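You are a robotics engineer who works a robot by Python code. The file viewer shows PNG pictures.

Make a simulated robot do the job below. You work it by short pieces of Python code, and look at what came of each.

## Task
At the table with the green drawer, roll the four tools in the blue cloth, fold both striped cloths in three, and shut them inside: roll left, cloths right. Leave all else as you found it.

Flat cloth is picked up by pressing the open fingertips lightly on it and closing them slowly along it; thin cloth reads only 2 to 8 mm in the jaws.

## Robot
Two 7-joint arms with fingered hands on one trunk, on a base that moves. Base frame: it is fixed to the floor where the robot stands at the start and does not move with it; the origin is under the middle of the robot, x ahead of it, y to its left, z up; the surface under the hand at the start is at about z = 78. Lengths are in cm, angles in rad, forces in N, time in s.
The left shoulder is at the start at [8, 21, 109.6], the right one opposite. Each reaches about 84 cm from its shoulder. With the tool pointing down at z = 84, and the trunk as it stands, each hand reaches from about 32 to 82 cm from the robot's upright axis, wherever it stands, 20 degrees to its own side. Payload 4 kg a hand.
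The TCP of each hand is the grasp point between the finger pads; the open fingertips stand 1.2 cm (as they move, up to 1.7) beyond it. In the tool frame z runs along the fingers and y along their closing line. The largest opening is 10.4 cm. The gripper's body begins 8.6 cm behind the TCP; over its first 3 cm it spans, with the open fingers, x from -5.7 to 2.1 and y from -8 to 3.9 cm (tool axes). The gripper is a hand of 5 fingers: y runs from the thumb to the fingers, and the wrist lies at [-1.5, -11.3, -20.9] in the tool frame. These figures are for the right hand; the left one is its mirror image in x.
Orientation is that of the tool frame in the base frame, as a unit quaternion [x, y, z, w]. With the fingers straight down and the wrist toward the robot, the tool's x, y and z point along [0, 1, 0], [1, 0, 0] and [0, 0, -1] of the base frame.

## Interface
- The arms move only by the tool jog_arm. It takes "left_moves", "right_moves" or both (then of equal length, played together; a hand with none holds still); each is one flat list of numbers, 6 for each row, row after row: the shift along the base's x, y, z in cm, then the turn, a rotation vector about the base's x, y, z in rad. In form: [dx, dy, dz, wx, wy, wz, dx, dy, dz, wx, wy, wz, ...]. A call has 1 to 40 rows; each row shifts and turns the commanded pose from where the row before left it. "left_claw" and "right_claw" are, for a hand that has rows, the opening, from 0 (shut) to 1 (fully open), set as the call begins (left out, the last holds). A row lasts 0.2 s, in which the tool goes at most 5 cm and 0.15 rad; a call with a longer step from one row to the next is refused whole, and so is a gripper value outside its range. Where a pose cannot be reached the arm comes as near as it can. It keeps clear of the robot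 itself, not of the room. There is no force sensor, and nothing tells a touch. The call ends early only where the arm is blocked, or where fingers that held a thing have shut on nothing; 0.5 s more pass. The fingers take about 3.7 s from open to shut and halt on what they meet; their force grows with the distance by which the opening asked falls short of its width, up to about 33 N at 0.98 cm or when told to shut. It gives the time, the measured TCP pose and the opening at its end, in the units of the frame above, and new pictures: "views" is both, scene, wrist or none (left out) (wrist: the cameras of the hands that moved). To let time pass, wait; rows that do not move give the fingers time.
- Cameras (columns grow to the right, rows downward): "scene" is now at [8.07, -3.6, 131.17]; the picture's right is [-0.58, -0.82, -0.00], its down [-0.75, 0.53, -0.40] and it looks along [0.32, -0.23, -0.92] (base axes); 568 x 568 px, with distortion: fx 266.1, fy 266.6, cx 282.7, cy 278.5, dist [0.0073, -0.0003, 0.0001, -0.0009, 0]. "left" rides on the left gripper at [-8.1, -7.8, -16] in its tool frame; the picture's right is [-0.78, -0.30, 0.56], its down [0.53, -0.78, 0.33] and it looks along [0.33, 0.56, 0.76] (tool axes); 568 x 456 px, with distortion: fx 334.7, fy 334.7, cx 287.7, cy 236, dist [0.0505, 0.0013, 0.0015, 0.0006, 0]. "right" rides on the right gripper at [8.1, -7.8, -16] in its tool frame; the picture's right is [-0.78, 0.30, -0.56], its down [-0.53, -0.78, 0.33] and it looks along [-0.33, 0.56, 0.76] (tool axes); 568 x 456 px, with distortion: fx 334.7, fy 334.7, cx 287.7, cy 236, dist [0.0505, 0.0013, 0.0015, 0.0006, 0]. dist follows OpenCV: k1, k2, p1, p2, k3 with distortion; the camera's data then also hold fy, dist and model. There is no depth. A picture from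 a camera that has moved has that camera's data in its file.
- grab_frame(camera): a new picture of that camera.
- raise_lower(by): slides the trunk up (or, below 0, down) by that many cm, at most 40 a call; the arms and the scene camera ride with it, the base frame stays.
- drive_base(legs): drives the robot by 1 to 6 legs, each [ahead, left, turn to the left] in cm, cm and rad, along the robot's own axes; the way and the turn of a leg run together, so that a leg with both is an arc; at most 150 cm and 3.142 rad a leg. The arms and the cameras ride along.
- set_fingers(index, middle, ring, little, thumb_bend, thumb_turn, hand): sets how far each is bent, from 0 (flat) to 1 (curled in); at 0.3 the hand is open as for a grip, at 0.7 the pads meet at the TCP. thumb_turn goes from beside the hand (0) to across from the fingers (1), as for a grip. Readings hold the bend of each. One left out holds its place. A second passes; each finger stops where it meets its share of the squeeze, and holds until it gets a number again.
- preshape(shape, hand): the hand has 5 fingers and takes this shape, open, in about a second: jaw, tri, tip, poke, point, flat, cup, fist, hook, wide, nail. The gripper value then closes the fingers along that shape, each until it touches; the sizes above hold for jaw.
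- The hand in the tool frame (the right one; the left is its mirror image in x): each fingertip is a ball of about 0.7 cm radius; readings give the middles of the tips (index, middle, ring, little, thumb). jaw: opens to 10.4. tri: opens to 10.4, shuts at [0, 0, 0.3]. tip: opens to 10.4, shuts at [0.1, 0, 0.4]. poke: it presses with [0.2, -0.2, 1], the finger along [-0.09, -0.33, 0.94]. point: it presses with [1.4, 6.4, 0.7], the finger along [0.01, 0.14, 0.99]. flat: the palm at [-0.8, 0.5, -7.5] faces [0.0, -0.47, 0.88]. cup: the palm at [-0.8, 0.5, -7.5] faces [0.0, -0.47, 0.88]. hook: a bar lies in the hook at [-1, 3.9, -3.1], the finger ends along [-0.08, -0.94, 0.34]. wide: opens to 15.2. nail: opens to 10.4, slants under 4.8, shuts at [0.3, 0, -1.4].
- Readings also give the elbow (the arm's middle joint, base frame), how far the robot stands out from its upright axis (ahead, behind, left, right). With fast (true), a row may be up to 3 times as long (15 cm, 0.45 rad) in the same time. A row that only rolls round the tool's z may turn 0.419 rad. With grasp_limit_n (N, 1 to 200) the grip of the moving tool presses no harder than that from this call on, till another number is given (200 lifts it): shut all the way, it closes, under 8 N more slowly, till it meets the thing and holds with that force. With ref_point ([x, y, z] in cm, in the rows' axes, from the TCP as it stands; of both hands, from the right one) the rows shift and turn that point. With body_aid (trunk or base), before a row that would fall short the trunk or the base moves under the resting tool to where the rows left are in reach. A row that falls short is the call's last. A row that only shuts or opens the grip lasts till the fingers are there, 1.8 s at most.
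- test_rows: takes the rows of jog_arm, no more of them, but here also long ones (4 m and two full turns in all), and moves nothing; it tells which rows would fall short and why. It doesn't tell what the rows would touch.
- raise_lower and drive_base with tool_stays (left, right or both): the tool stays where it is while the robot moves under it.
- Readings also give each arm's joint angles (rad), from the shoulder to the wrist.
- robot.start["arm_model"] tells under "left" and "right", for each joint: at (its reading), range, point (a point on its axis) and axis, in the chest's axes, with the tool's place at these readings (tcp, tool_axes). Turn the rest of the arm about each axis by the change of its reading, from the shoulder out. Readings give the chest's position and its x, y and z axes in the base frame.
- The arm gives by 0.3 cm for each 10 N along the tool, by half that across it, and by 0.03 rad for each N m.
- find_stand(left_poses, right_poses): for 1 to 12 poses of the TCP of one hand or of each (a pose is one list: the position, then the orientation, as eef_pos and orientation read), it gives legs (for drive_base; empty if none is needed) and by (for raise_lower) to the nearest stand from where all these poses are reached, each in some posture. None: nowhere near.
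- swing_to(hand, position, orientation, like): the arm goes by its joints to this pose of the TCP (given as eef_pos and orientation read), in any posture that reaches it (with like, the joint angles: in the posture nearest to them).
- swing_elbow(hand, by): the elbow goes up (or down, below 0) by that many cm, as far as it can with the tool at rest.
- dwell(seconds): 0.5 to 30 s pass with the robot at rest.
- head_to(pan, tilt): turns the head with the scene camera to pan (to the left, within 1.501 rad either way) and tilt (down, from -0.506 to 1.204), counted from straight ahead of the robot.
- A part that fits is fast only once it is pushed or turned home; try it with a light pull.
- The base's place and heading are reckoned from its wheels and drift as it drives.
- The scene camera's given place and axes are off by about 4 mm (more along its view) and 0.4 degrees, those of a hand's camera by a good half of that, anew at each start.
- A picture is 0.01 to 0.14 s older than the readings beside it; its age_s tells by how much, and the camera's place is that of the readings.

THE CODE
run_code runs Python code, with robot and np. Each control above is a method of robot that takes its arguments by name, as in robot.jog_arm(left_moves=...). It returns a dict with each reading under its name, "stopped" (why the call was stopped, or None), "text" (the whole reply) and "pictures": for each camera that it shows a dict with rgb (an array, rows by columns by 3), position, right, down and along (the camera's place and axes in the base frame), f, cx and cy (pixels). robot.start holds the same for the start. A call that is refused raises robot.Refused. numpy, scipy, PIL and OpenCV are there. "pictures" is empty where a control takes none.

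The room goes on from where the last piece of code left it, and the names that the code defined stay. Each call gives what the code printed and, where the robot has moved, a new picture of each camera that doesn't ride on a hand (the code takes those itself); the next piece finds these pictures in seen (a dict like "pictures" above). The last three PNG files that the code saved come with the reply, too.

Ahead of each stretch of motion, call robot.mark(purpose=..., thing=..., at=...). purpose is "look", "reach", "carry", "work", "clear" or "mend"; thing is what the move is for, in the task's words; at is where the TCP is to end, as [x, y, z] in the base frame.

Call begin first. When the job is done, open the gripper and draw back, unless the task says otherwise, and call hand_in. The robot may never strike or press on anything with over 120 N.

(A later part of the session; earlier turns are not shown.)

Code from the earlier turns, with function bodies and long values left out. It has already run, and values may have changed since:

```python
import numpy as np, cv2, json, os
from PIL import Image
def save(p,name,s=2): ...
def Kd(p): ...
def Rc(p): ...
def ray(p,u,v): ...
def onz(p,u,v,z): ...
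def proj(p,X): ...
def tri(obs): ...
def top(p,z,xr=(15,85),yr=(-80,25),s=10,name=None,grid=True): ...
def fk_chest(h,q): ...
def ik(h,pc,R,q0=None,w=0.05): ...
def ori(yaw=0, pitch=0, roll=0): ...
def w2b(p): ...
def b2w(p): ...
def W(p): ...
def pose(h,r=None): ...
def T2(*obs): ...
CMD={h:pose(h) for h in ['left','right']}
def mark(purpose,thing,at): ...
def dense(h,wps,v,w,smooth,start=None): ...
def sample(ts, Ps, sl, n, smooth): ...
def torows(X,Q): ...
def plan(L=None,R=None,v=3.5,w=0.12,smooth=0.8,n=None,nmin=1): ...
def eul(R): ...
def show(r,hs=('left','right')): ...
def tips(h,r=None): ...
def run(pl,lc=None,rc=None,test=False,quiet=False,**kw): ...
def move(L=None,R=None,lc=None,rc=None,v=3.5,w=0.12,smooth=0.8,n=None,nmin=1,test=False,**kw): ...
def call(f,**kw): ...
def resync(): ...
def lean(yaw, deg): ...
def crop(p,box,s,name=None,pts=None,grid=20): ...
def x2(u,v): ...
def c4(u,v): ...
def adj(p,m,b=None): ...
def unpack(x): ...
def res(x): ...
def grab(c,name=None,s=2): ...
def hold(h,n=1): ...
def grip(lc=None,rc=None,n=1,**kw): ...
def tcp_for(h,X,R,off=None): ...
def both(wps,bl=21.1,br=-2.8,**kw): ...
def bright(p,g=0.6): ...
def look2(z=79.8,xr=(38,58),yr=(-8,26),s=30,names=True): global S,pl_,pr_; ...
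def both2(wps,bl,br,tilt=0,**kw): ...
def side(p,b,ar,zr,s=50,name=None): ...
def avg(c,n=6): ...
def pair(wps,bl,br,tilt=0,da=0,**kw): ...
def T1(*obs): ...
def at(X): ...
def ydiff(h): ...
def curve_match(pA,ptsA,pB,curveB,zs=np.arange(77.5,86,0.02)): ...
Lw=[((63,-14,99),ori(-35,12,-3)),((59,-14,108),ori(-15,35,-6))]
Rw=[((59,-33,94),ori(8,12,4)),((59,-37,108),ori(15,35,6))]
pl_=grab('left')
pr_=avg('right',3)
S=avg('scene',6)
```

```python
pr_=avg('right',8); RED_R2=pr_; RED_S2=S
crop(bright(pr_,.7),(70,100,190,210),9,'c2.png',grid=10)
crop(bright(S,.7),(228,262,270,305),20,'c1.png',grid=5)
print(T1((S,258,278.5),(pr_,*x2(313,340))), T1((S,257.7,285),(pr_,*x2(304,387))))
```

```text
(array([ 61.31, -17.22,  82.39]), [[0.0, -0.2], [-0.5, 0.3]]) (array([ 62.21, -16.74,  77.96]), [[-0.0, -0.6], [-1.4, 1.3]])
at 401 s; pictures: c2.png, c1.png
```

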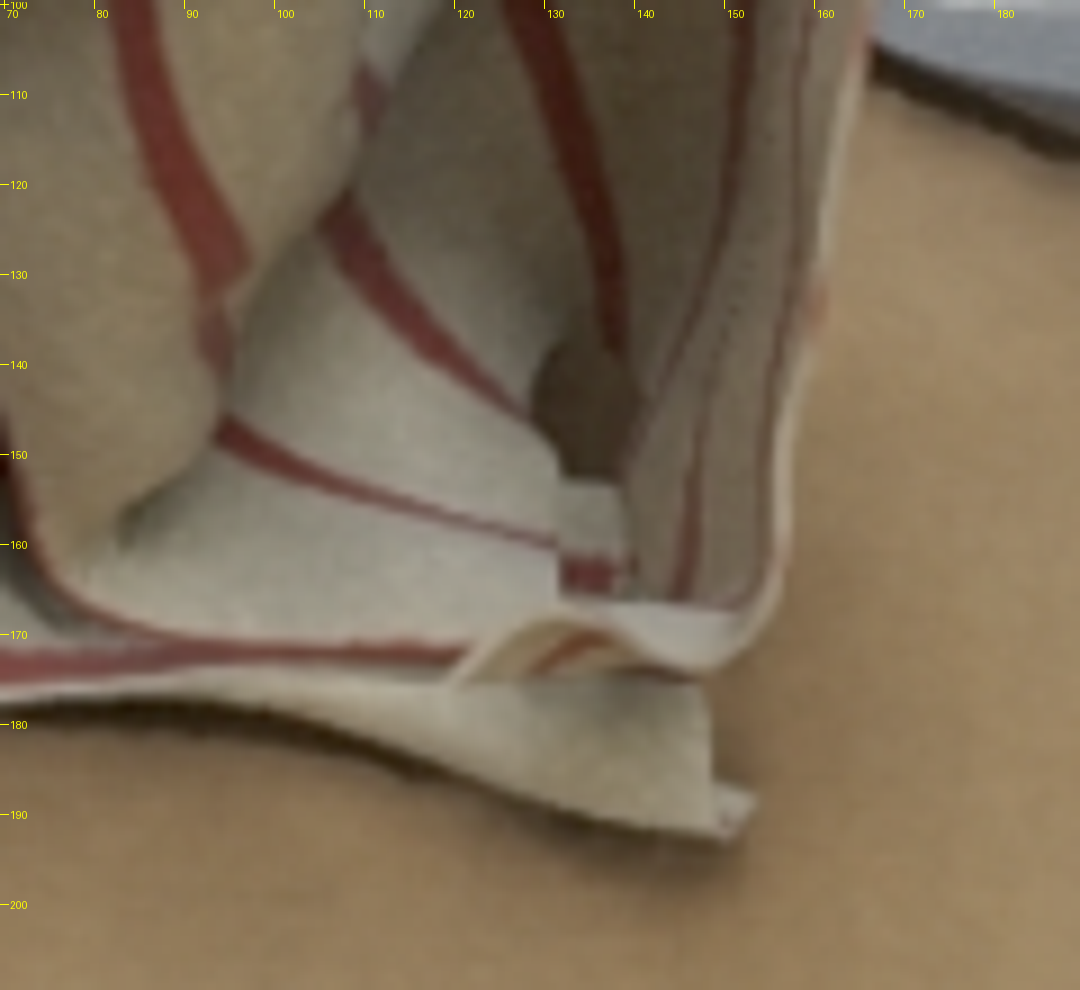

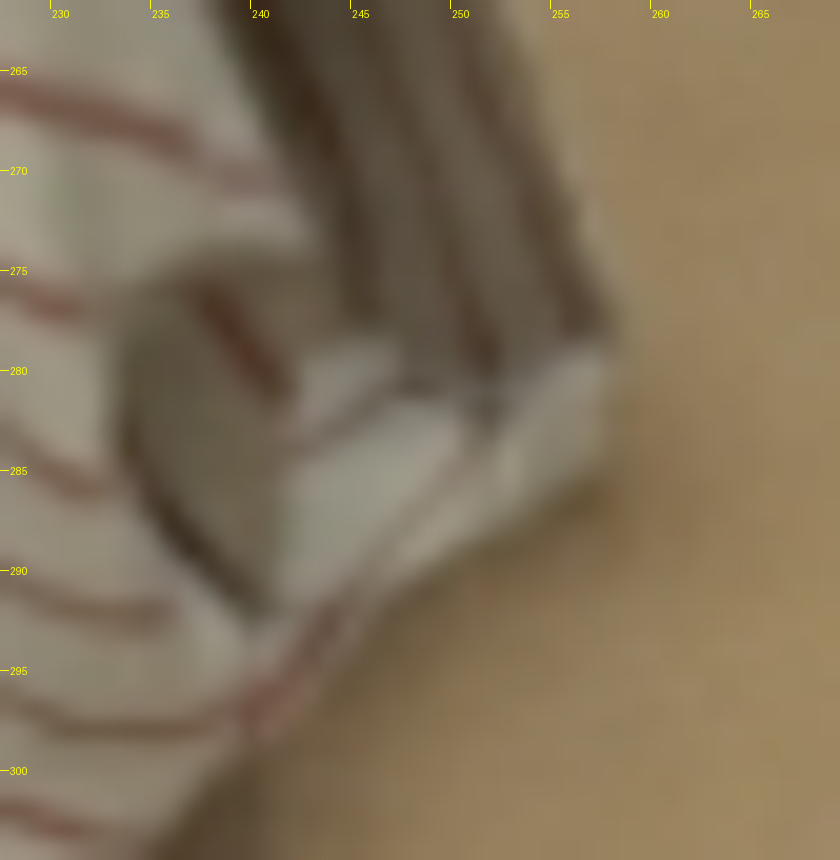

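```python
print(curve_match(RED_R2,[(156.5,160),(157.5,145),(161,125),(165,105)],RED_S2,[(258,278.5),(256.5,273),(254.7,267),(253,262),(250,254),(247,246)],zs=np.arange(79,95,0.02)))
print(curve_match(RED_R2,[(153,160),(156,135),(159,105)],RED_S2,[(256.5,278),(254.5,273),(252,267),(249.8,262),(246.5,252)],zs=np.arange(79,95,0.02)))
print(curve_match(RED_R2,[(146,160),(149,130),(152,105)],RED_S2,[(252,280),(250.5,274),(248,267),(246,262),(242,253)],zs=np.arange(79,95,0.02)))
RA=ori(-25,0,58); PA=np.array([62.0,-16.4,83.7])
Rw=[(PA-4.5*RA[:,2]+np.array([-0.8,-0.5,-0.5]),RA)]
move(R=Rw+[(PA,RA)],test=True)
```

```text
[[ 61.18 -17.15  83.54   0.  ]
 [ 60.92 -17.07  85.2    0.  ]
 [ 60.93 -16.91  86.98   0.  ]
 [ 61.05 -16.71  88.5    0.  ]]
[[ 61.35 -16.72  83.     0.  ]
 [ 61.41 -16.34  85.3    0.  ]
 [ 61.45 -15.94  87.7    0.  ]]
[[ 62.54 -15.14  80.76   0.  ]
 [ 62.22 -14.99  84.2    0.  ]
 [ 62.22 -14.75  86.42   0.  ]]
13 rows: every row is in reach
right fingertips at the last pose, as now bent (base frame): [[54.8, -37.2, 84.3], [54.1, -37.8, 82.9], [48.1, -40.1, 84.6], [47.2, -40.9, 83.9], [51.6, -34.8, 83.6]]
at 401 s; pictures: scene
```

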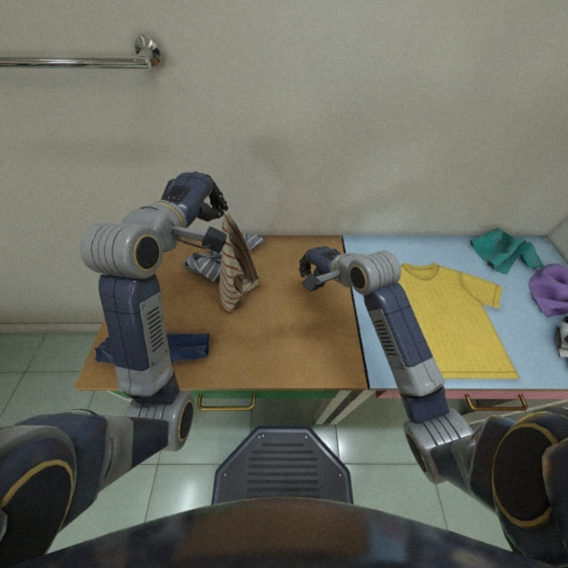

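```python
PA=np.array([61.4,-16.3,83.8])
mark('mend','red striped cloth',PA)
move(R=[(PA-4.5*RA[:,2]+np.array([0,-0.3,-0.8]),RA)],v=3,w=0.13)
pr_=avg('right',2); save(bright(pr_,.8),'right.png')
S=avg('scene',3); crop(bright(S,.8),(200,210,320,320),8,'c1.png',grid=10)
print(tips('right'))
```

```text
right at [ 59.86 -19.97  85.47] cmd-err [0.07 0.09 0.09] ypr [-25.    0.1  58.2] rot-err 0.004 gap 2.5 tri elbow [ 15. -47.  92.] q [ 0.19  0.09 -0.69  1.56 -0.13 -0.5   1.42]
t 403.5 stopped None chest [  7.  -24.  121.6]
[[ 61.92 -20.03  86.04]
 [ 61.53 -20.85  84.52]
 [ 56.61 -25.11  86.25]
 [ 56.07 -26.22  85.63]
 [ 58.22 -18.88  85.2 ]]
at 403 s; pictures: scene, right.png, c1.png
```

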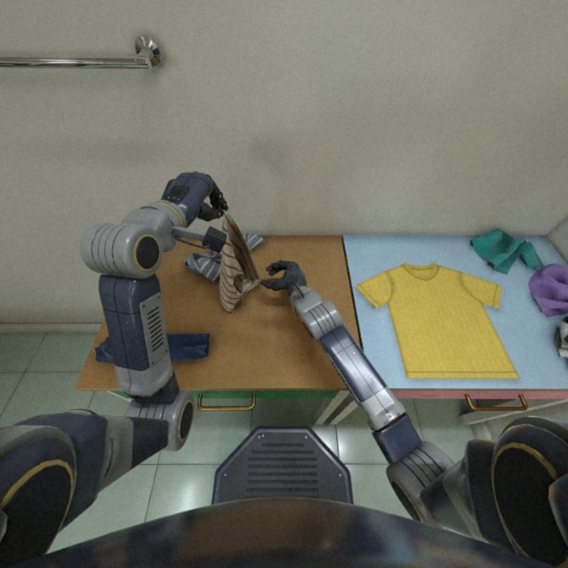

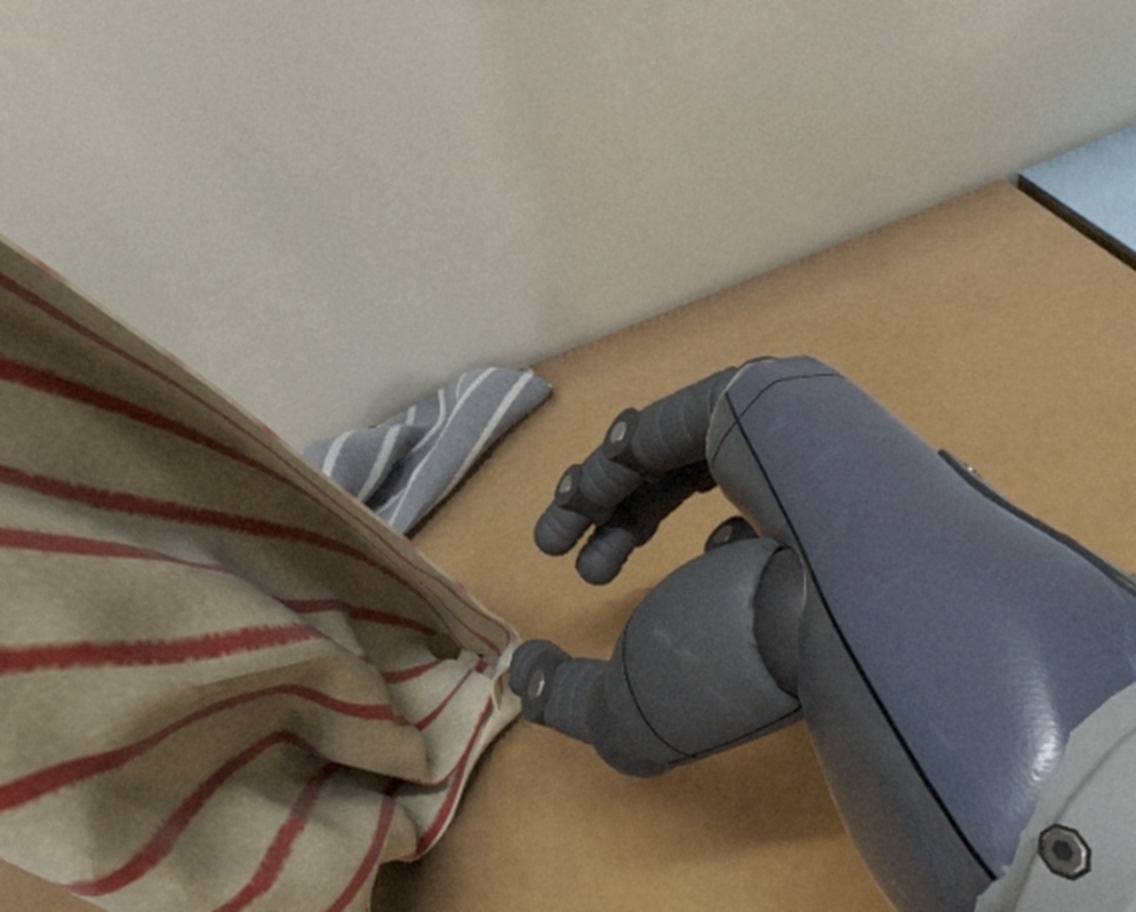

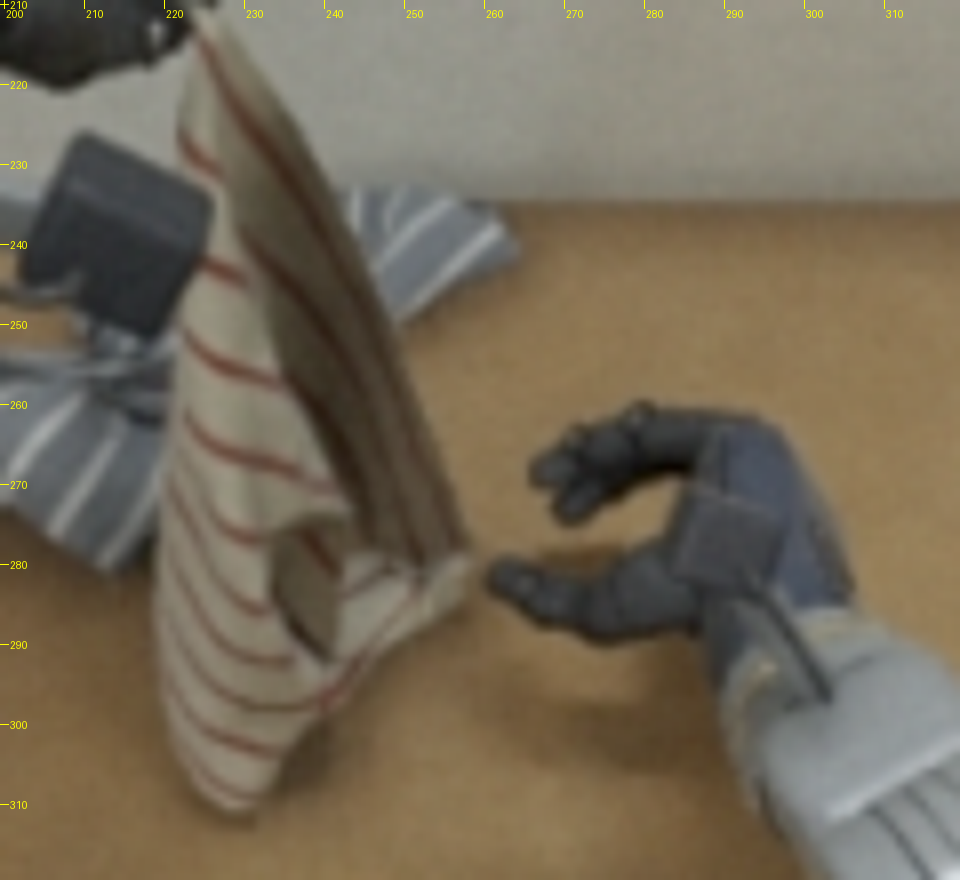

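```python
move(R=[(PA+np.array([0.1,0.3,-0.1]),RA)],v=1.2,smooth=0.5)
pr_=grab('right'); A=crop(bright(pr_,.8),(150,200,370,420),4)
grip(rc=0,n=8,grasp_limit_n=7)
print(ydiff('right'))
pr_=grab('right'); B_=crop(bright(pr_,.8),(150,200,370,420),4)
Image.fromarray(np.hstack([np.array(A),np.array(B_)])).save('c2.png')
S=avg('scene',3); crop(bright(S,.8),(200,210,320,320),8,'c1.png',grid=10)
```

```text
right at [ 61.55 -15.96  83.8 ] cmd-err [0.05 0.04 0.1 ] ypr [-24.8   0.3  58.1] rot-err 0.004 gap 2.5 tri elbow [ 19. -46.  92.] q [ 0.01  0.22 -0.68  1.39 -0.36 -0.48  1.76]
t 405.0 stopped None chest [  7.  -24.  121.6]
right at [ 61.56 -15.92  83.74] cmd-err [0.06 0.08 0.04] ypr [-24.8   0.3  58.1] rot-err 0.004 gap 0.0 tri elbow [ 19. -46.  92.] q [ 0.01  0.22 -0.68  1.39 -0.36 -0.48  1.76]
t 408.1 stopped None chest [  7.  -24.  121.6]
1.15
at 408 s; pictures: scene, c2.png, c1.png
```

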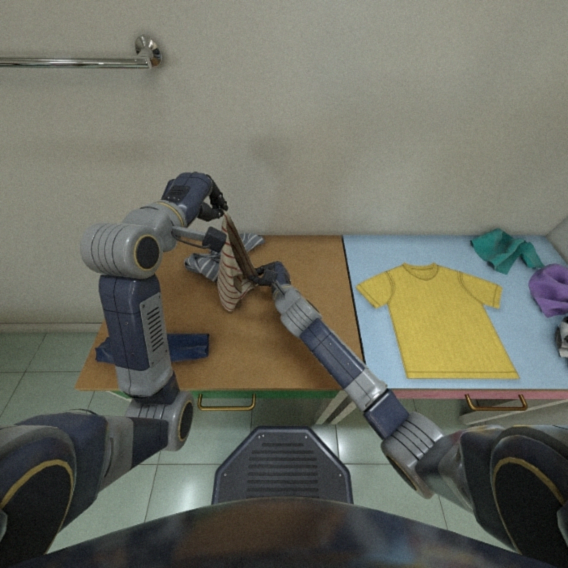

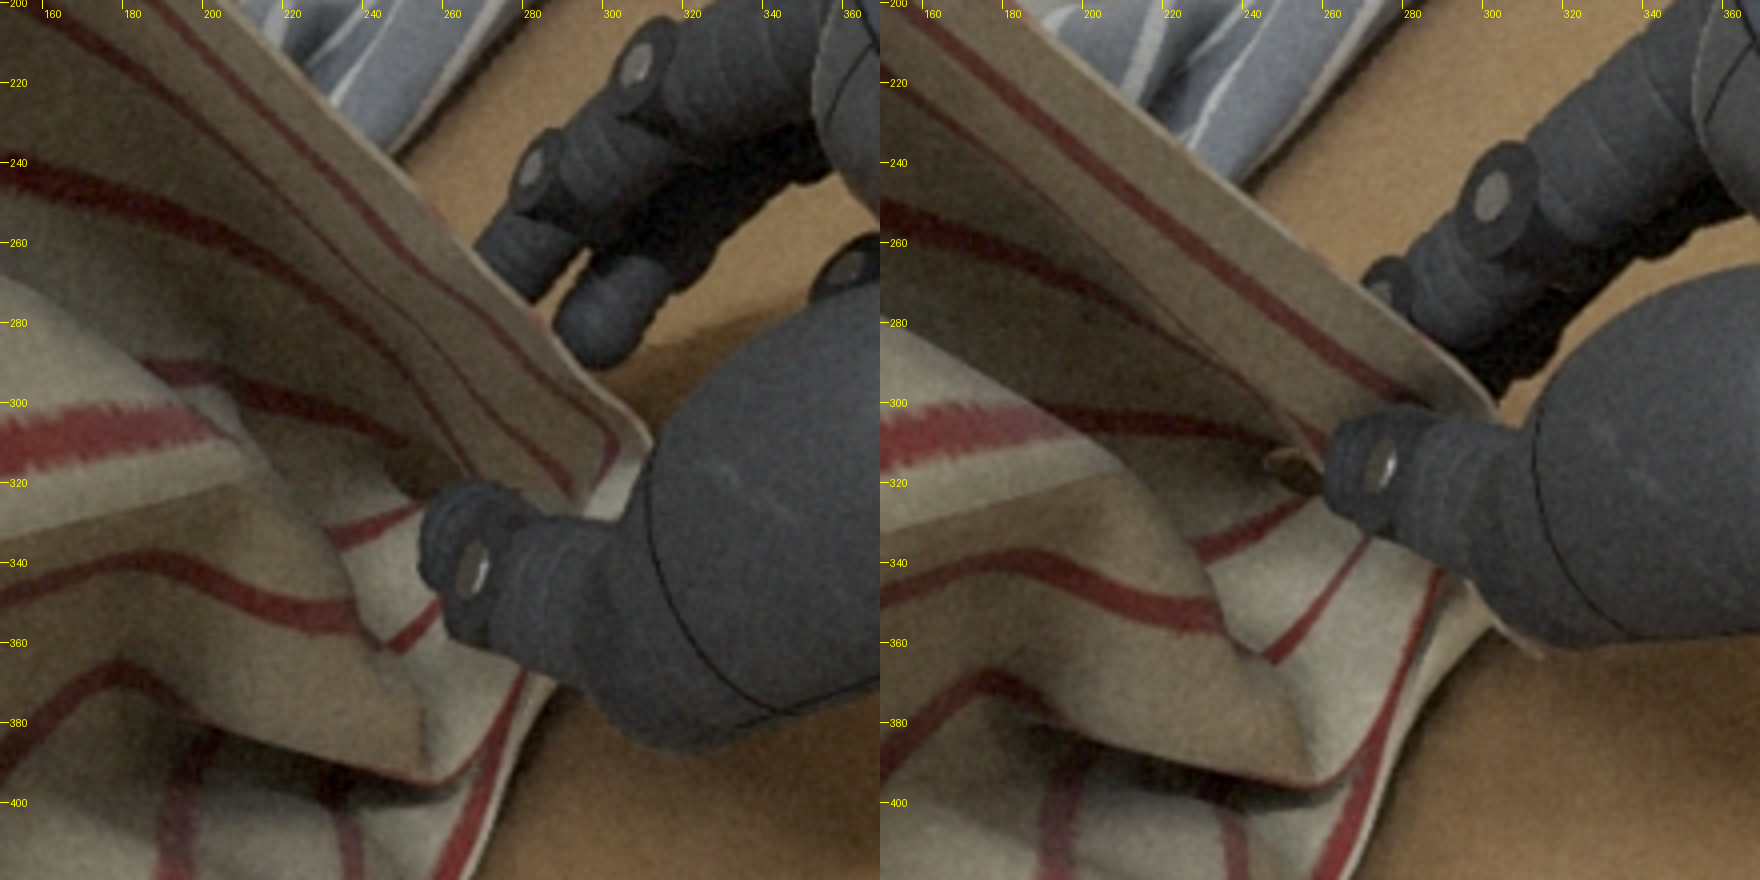

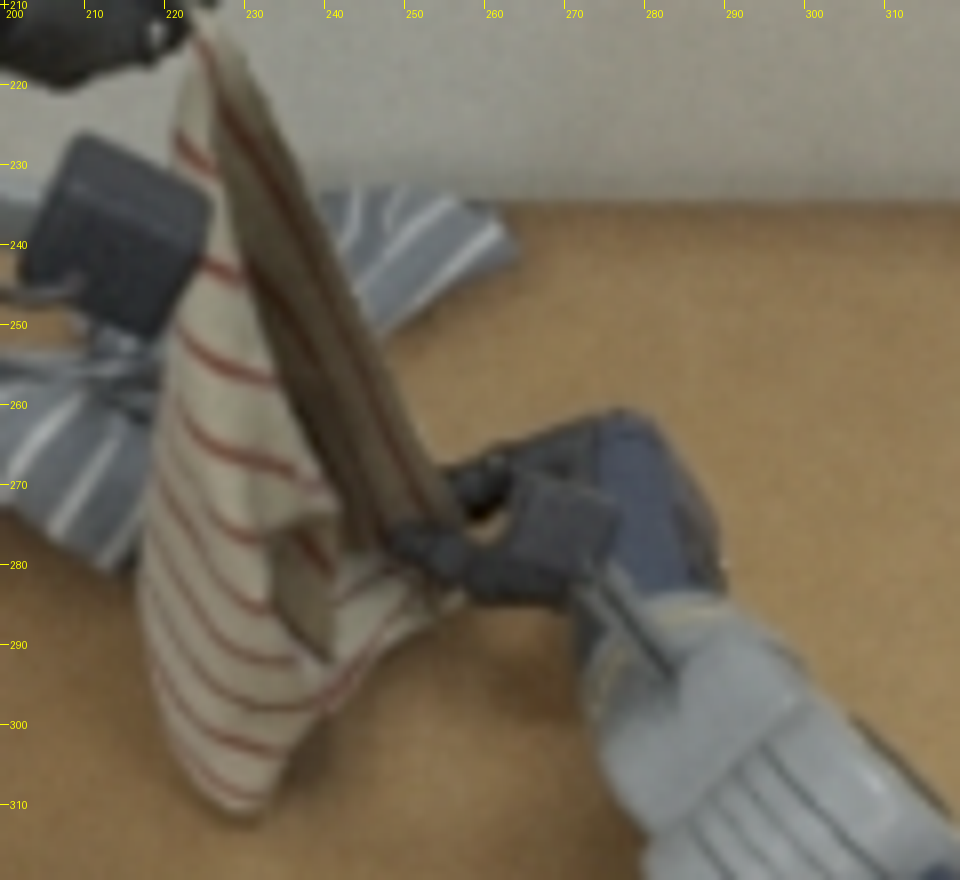

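```python
mark('work','red striped cloth',(60,-36.3,107.5))
Rw=[((61.2,-22,87.3),ori(-18,5,48)),((60.8,-29,92.5),ori(-8,14,34)),((60.4,-34,100),ori(2,25,18)),((60,-36.3,107.5),ori(10,35,6))]
Lw=[((60,-11.8,107.5),ori(-12,35,-6))]
pl=plan(Lw,Rw,v=2.4,w=0.11)
print(np.linalg.norm(pl['left'][0]-pl['right'][0],axis=1).round(1))
run(pl,test=True)
run(pl)
call('dwell',seconds=0.8)
print(ydiff('left'),ydiff('right'))
pl_=grab('left'); pr_=grab('right'); S=avg('scene',3)
save(bright(pl_,.9),'left.png'); save(bright(pr_,.9),'right.png')
crop(bright(S,.8),(190,140,400,330),5,'c1.png')
```

```text
[25.3 25.  24.4 23.8 23.5 23.2 23.  23.1 23.2 23.1 23.1 23.3 23.5 23.6
 23.9 24.3 24.5]
16 rows: every row is in reach
left fingertips at the last pose, as now bent (base frame): [[52.4, -32.3, 107.5], [52.8, -30.5, 107.1], [50.5, -26.6, 112.4], [50.9, -25.3, 112.7], [52.0, -31.4, 107.0]]
right fingertips at the last pose, as now bent (base frame): [[44.7, -53.6, 107.4], [44.6, -55.3, 107.2], [39.6, -56.7, 112.3], [39.1, -57.9, 112.6], [43.7, -54.3, 106.7]]
left at [ 59.97 -11.7  107.56] cmd-err [-0.03  0.1   0.06] ypr [-12.1  34.9  -6.1] rot-err 0.003 gap 0.0 tri elbow [23. -3. 93.] q [-0.03  0.35 -0.03  2.15  0.18 -1.25  0.01]
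right at [ 60.04 -36.28 107.54] cmd-err [0.04 0.02 0.04] ypr [10.  34.7  6. ] rot-err 0.005 gap 0.0 tri elbow [ 24. -53.  94.] q [ 0.57  0.47 -0.78  2.15  0.17 -1.21  0.35]
t 412.0 stopped None chest [  7.  -24.1 121.7]
0.62 1.15
at 414 s; pictures: scene, left.png, right.png, c1.png
```

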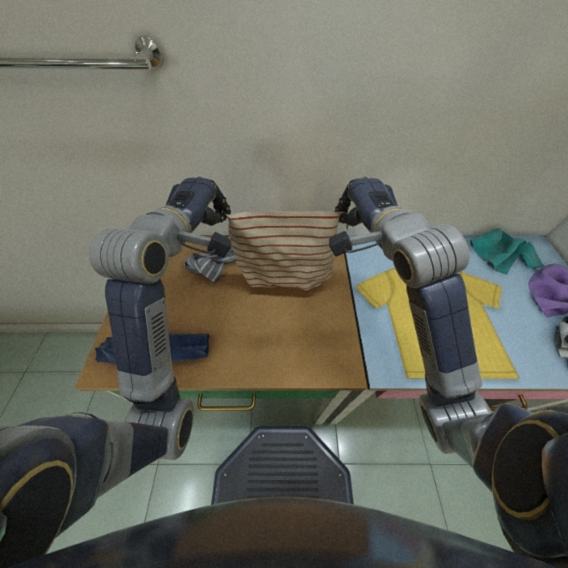

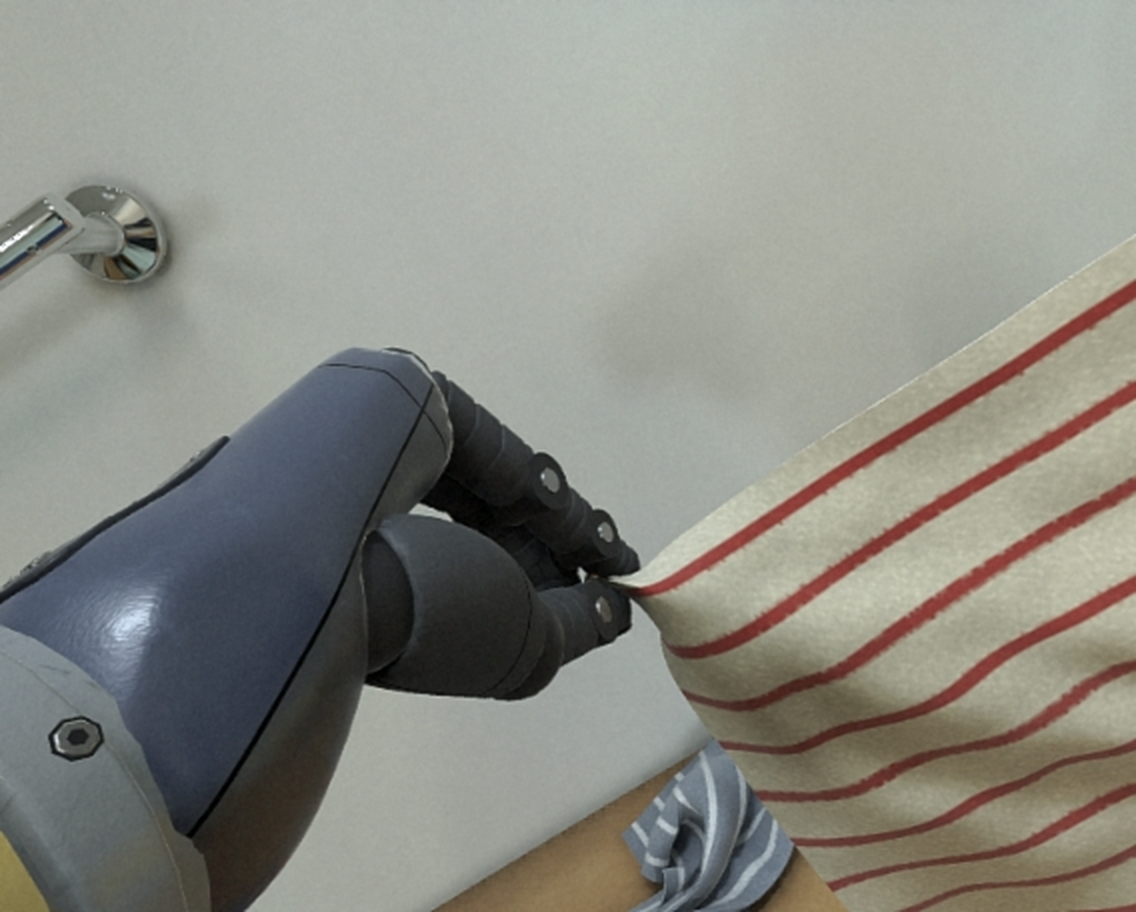

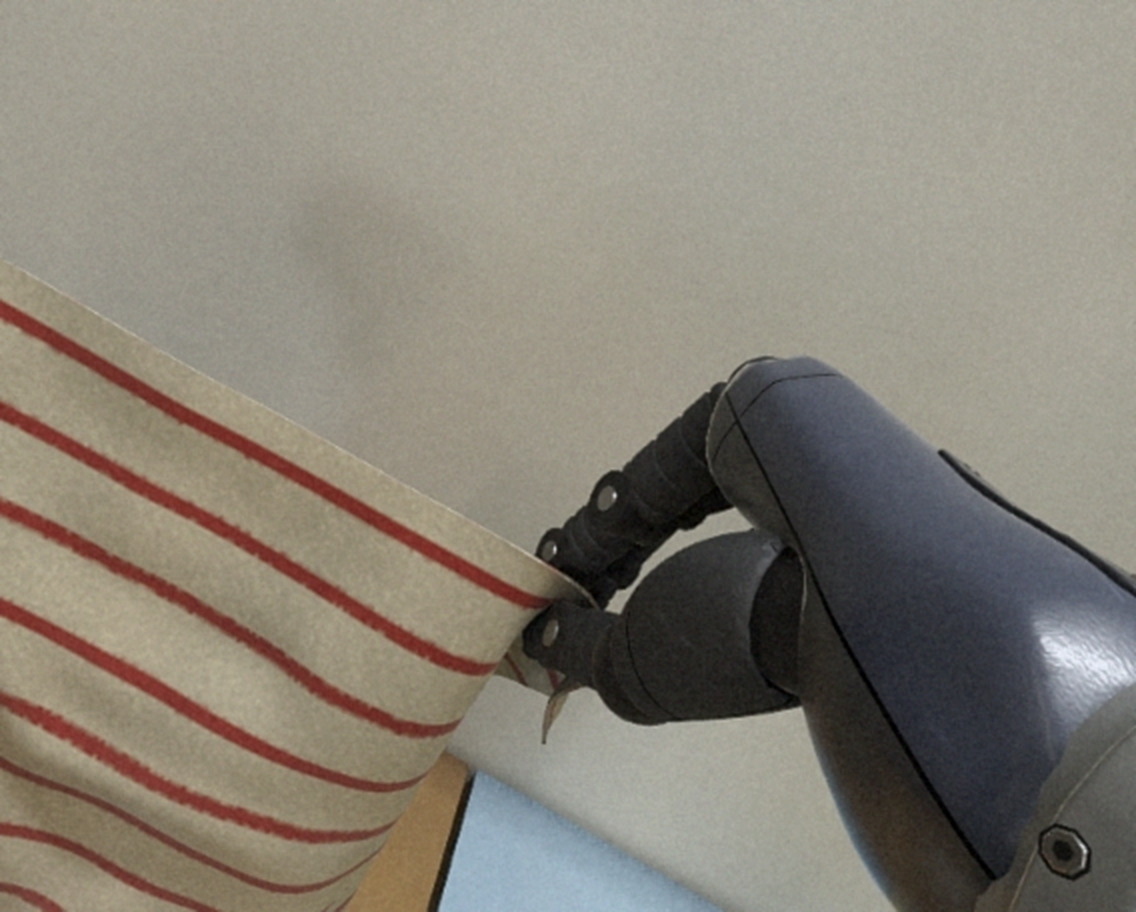

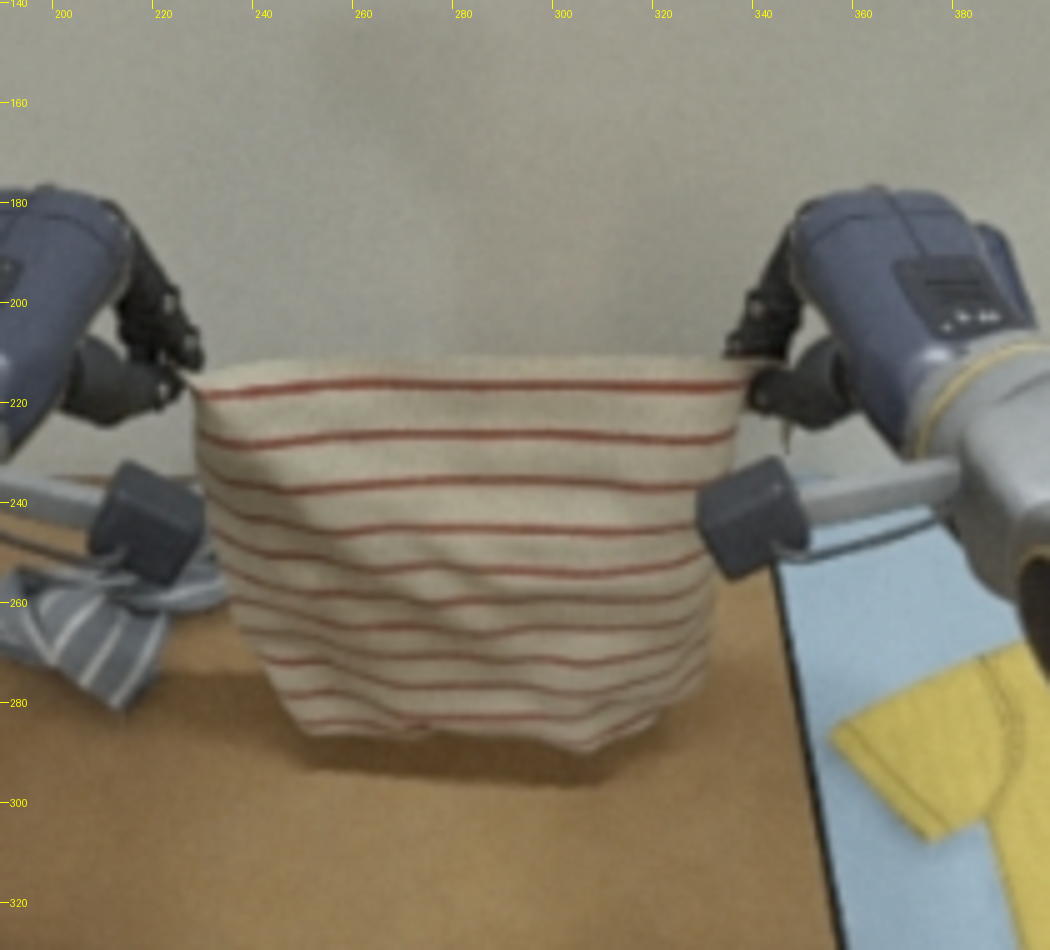

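```python
def ona(p,u,v,a):
    X0=onz(p,u,v,80.); X1=onz(p,u,v,100.); t=(a-X0[0])/(X1[0]-X0[0]); return X0+t*(X1-X0)
for v in (211,216,226,236,245,253,259,265,271,277,283,287): print(v,ona(S,285,v,60.3).round(1))
print(ona(S,251,286.5,60.3),ona(S,307,289.5,60.3),ona(S,329,278,62))
crop(bright(avg('scene',8),.8),(225,205,350,300),9,'c1.png',grid=10)
```

```text
211 [ 60.3 -24.7 107.7]
216 [ 60.3 -24.7 106.3]
226 [ 60.3 -24.7 103.5]
236 [ 60.3 -24.8 100.5]
245 [ 60.3 -24.8  97.5]
253 [ 60.3 -24.8  94.6]
259 [ 60.3 -24.8  92.3]
265 [ 60.3 -24.8  89.8]
271 [ 60.3 -24.9  87.3]
277 [ 60.3 -24.9  84.5]
283 [ 60.3 -24.9  81.6]
287 [ 60.3 -24.9  79.5]
[ 60.3        -15.04001861  79.78862352] [ 60.3        -31.41314926  78.1637319 ] [ 62.         -37.59339056  81.61698366]
at 414 s; pictures: c1.png
```

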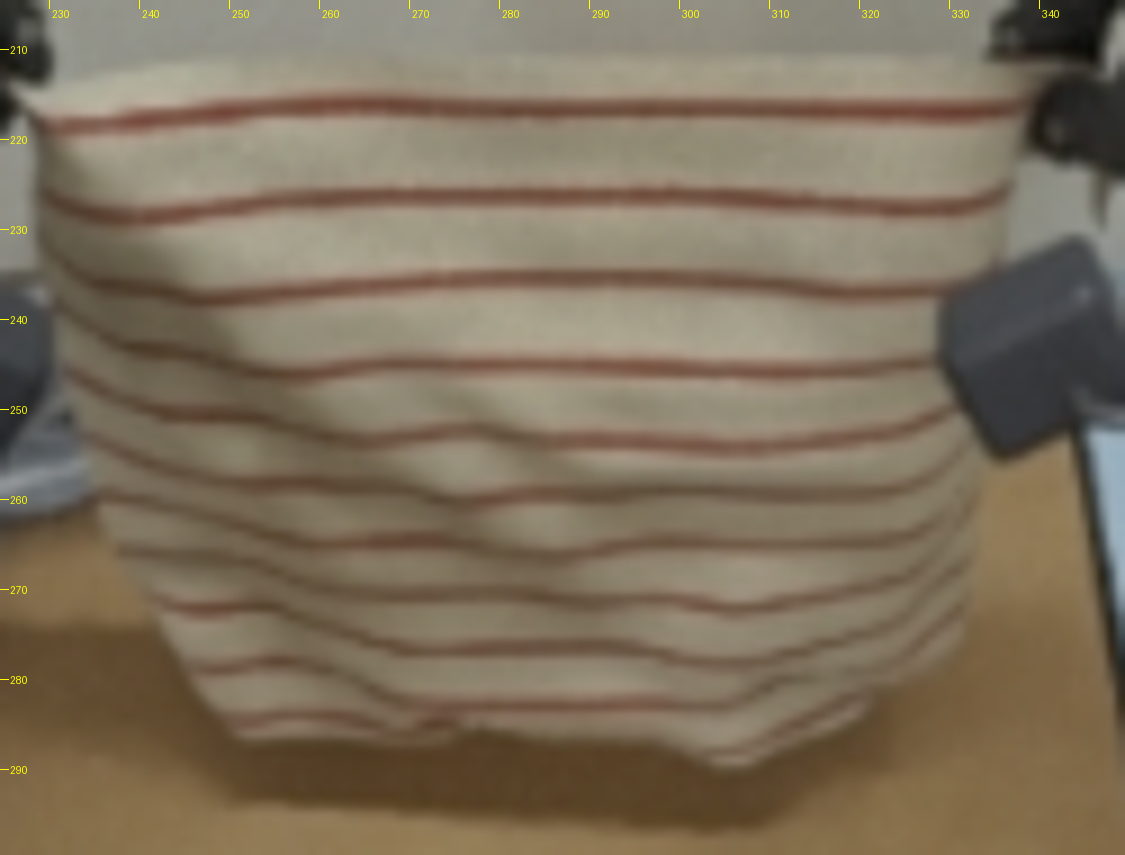

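```python
print([j['range'] for j in robot.start['arm_model']['left']['joints']] if 'joints' in robot.start['arm_model']['left'] else robot.start['arm_model']['left'])
def two(wps,bl,br,yl,rl,yr,rr):
    return [((a,bl,z),ori(yl,p,rl)) for a,z,p in wps],[((a,br,z),ori(yr,p,rr)) for a,z,p in wps]
wps=[(65,106,33),(63.5,103.3,31),(54,96.5,22),(46,90,8),(40,84.5,0)]
Lw,Rw=two(wps,-13,-37.5,-20,-6,-2,-6)
move(L=Lw,R=Rw,v=2.2,test=True)
```

```text
{'at': [-1.16867, 0.51801, 0.51574, 1.87396, -0.62029, -1.70972, 0.35483], 'range': [[-1.8675, 1.8675], [-1.15192, 2.16421], [-2.56563, 2.56563], [0.03491, 2.56563], [-2.86234, 2.86234], [-2.00713, 2.00713], [-3.00197, 3.00197]], 'point': [[7.81, 21.16, 6.99], [7.82, 21.15, -0.01], [9.57, 17.04, -7.82], [12.18, 8.45, -26.91], [17.66, 6.33, -19.06], [31.05, -0.66, -5.35], [35.28, -0.67, -10.93]], 'axis': [[-0.0017, 0.0014, 1.0], [-0.9202, -0.3914, -0.001], [-0.1952, 0.4568, 0.8679], [-0.6331, -0.7345, 0.2441], [-0.6565, 0.3426, -0.672], [-0.2768, -0.9382, -0.2078], [-0.604, 0.0017, 0.797]], 'slides': [False, False, False, False, False, False, False], 'tcp': [42.46, -2.2, -26.24], 'tool_axes': [[0.0, 1.0, -0.0022], [1.0, 0.0, 0.0028], [0.0028, -0.0022, -1.0]]}
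20 rows: every row is in reach
left fingertips at the last pose, as now bent (base frame): [[32.9, -26.6, 84.3], [33.6, -24.8, 84.2], [35.0, -23.0, 90.9], [35.7, -21.9, 91.2], [32.6, -25.5, 84.3]]
right fingertips at the last pose, as now bent (base frame): [[25.4, -48.0, 84.0], [24.9, -49.7, 84.1], [23.8, -50.3, 91.3], [23.4, -51.3, 91.9], [24.1, -48.5, 84.1]]
at 414 s; pictures: scene
```

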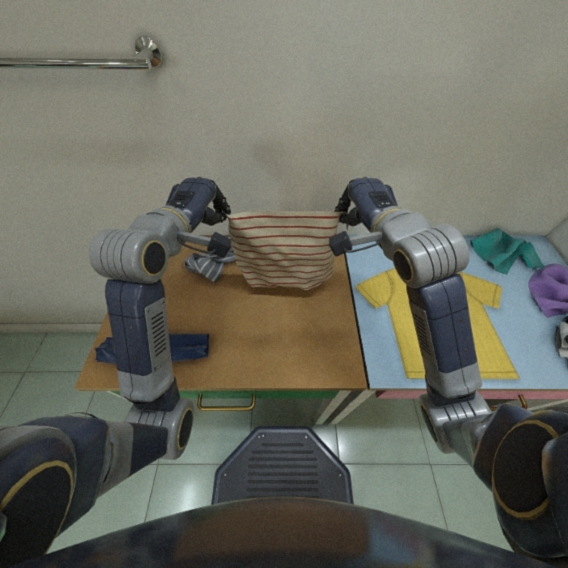

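```python
mark('work','red striped cloth',(42,-13,87))
wps=[(65,106.3,33),(64,104,31),(54,97,22),(46,91,9),(41.5,87,2)]
Lw,Rw=two(wps,-13,-37.5,-20,-6,-2,-6)
move(L=Lw,R=Rw,v=2.0)
print(ydiff('left'),ydiff('right'))
pl_=avg('left',2); pr_=avg('right',2); S=avg('scene',4)
save(bright(pl_,.9),'left.png'); save(bright(pr_,.9),'right.png')
top(bright(S,.8),78.3,xr=(32,72),yr=(-48,-4),s=22,name='tl.png')
```

```text
left at [ 41.43 -12.89  87.14] cmd-err [-0.07  0.11  0.14] ypr [-20.   2.  -6.] rot-err 0.000 gap 0.0 tri elbow [ 5. -3. 93.] q [-0.03 -0.27 -0.09  2.26  0.21 -1.35 -0.18]
right at [ 41.47 -37.37  87.08] cmd-err [-0.03  0.13  0.08] ypr [-2.   2.2 -6.2] rot-err 0.005 gap 0.0 tri elbow [  2. -40.  95.] q [ 0.52 -0.42 -0.85  2.26 -0.54 -1.29  0.13]
t 418.2 stopped None chest [  6.8 -24.  121.6]
0.62 1.15
at 418 s; pictures: scene, left.png, right.png, tl.png
```

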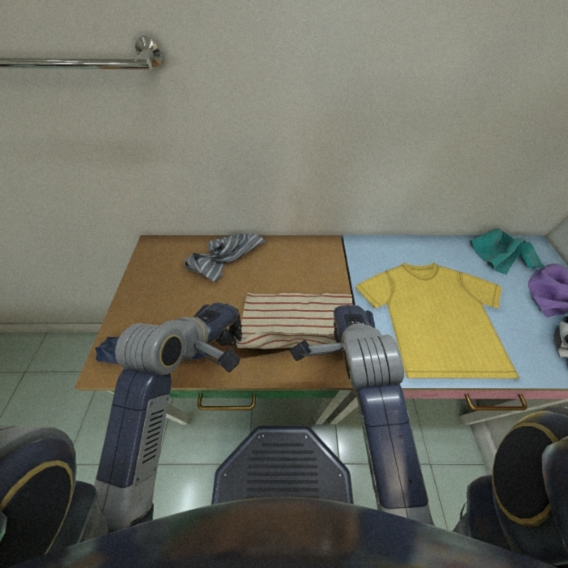

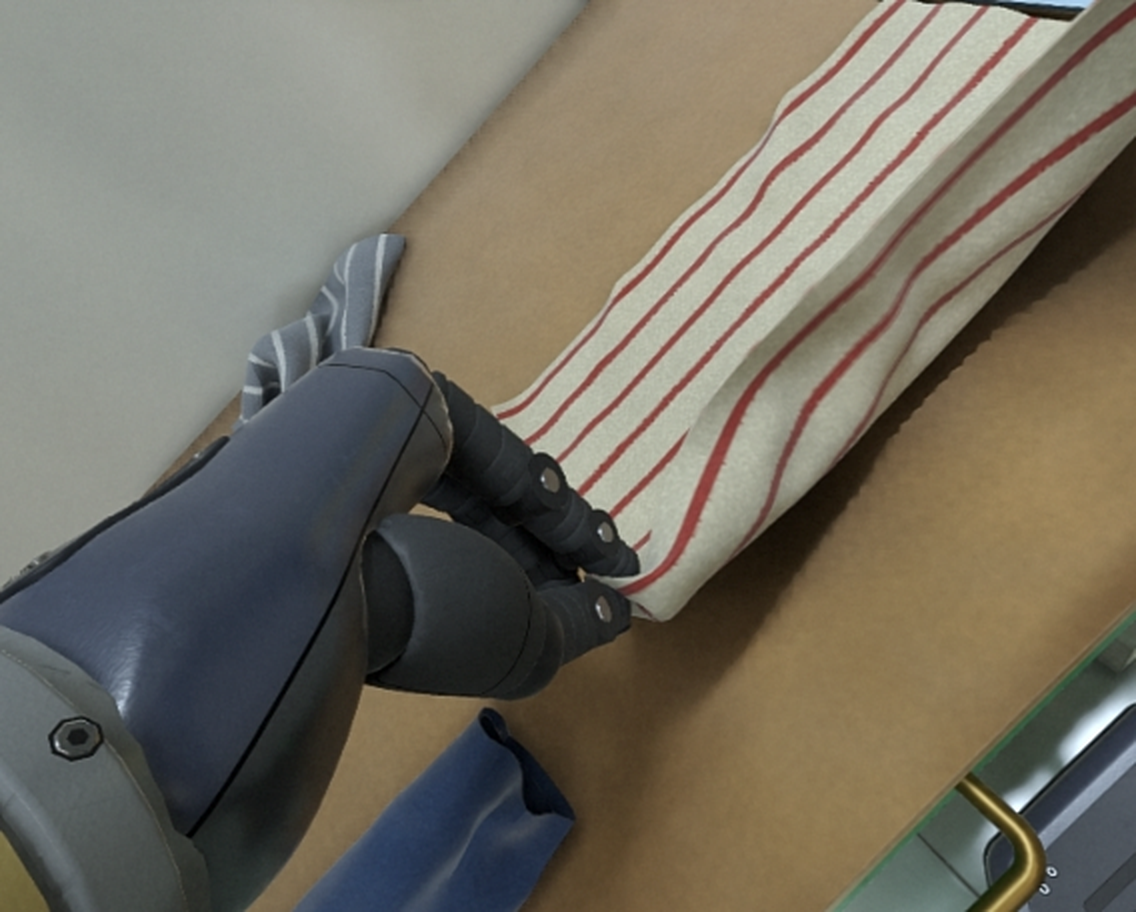

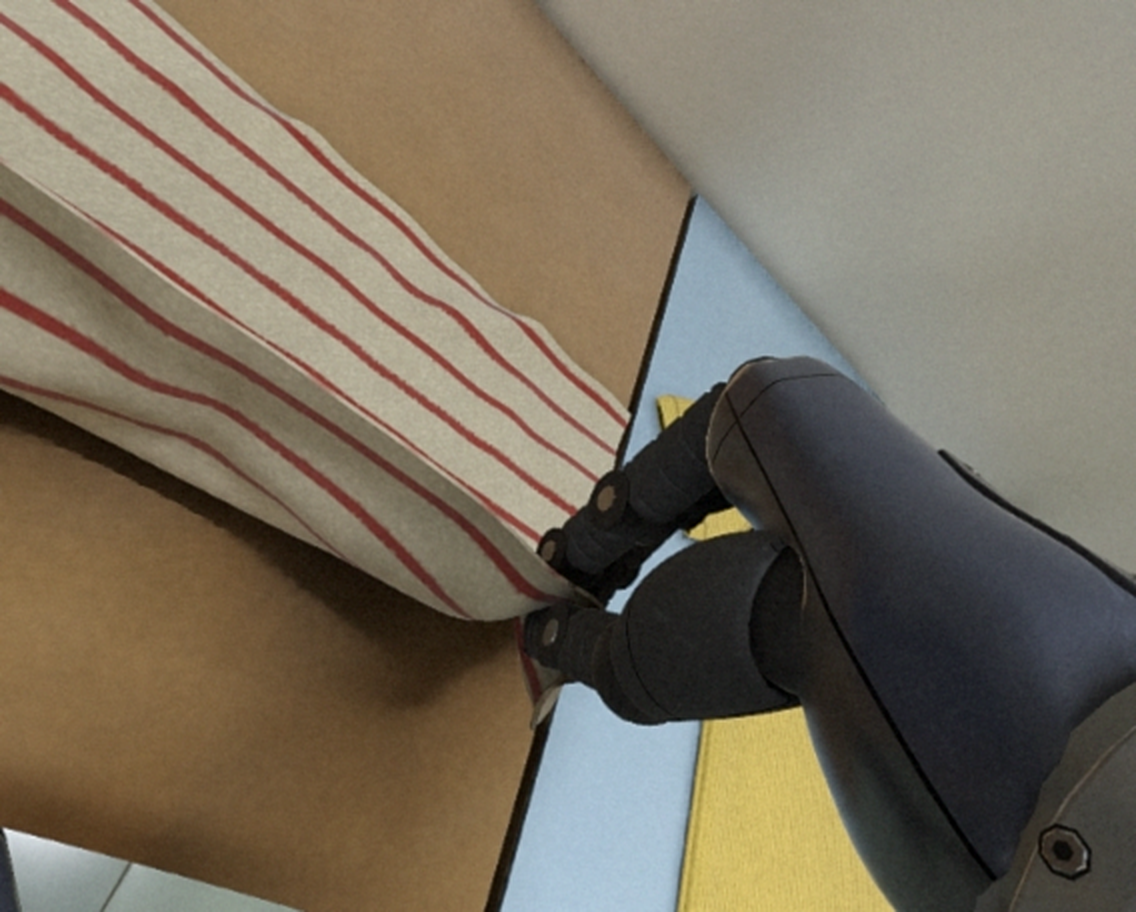

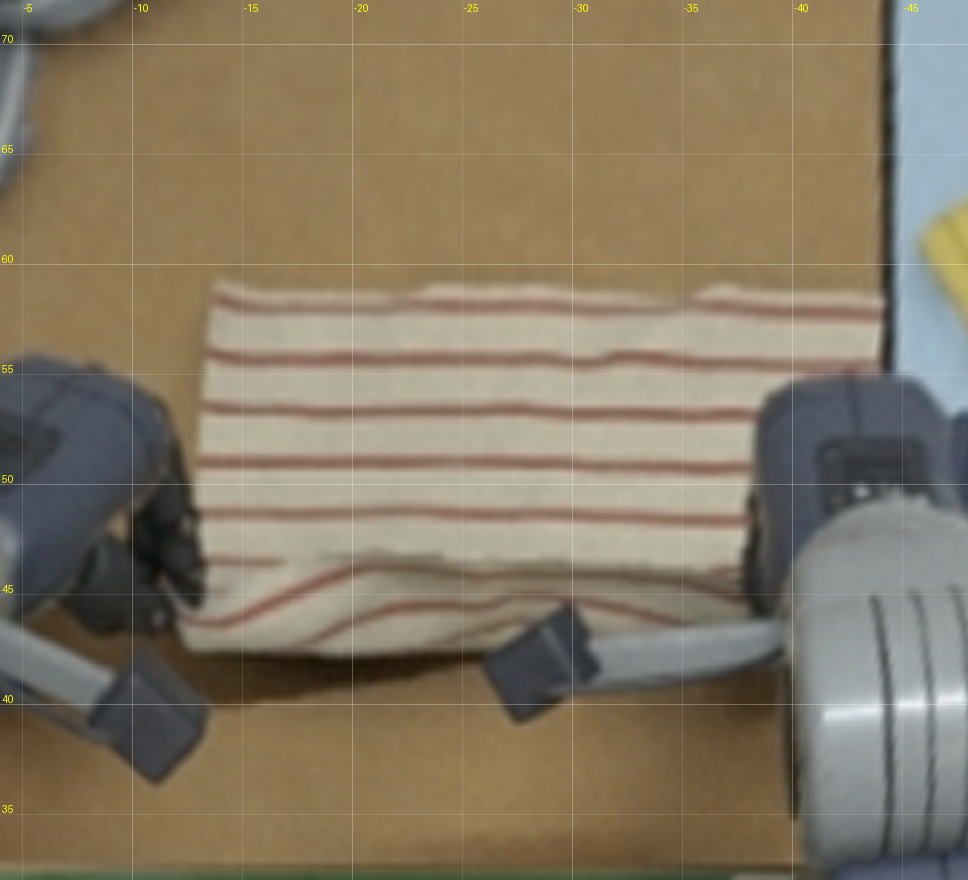

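```python
print(CMD['left'][0],CMD['right'][0],pose('left')[0],pose('right')[0],ydiff('left'),ydiff('right'))
pr_=avg('right',4); pl_=avg('left',3); S=avg('scene',4)
crop(bright(pr_,.8),(200,190,380,400),5,'c1.png',grid=20)
top(bright(pr_,.9),78.3,xr=(36,62),yr=(-48,-16),s=30,name='tl.png')
print(onz(pr_,*x2(632,414),78.3), onz(S,*proj(S,np.array([58.9,-13.7,78.3]))[0],78.3))
```

```text
[ 41.5 -13.   87. ] [ 41.5 -37.5  87. ] [ 41.42811471 -12.89432866  87.14      ] [ 41.47135879 -37.37018063  87.08      ] 0.62 1.15
[ 58.66979999 -44.21721557  78.3       ] [ 58.90083592 -13.70062765  78.3       ]
at 418 s; pictures: c1.png, tl.png
```

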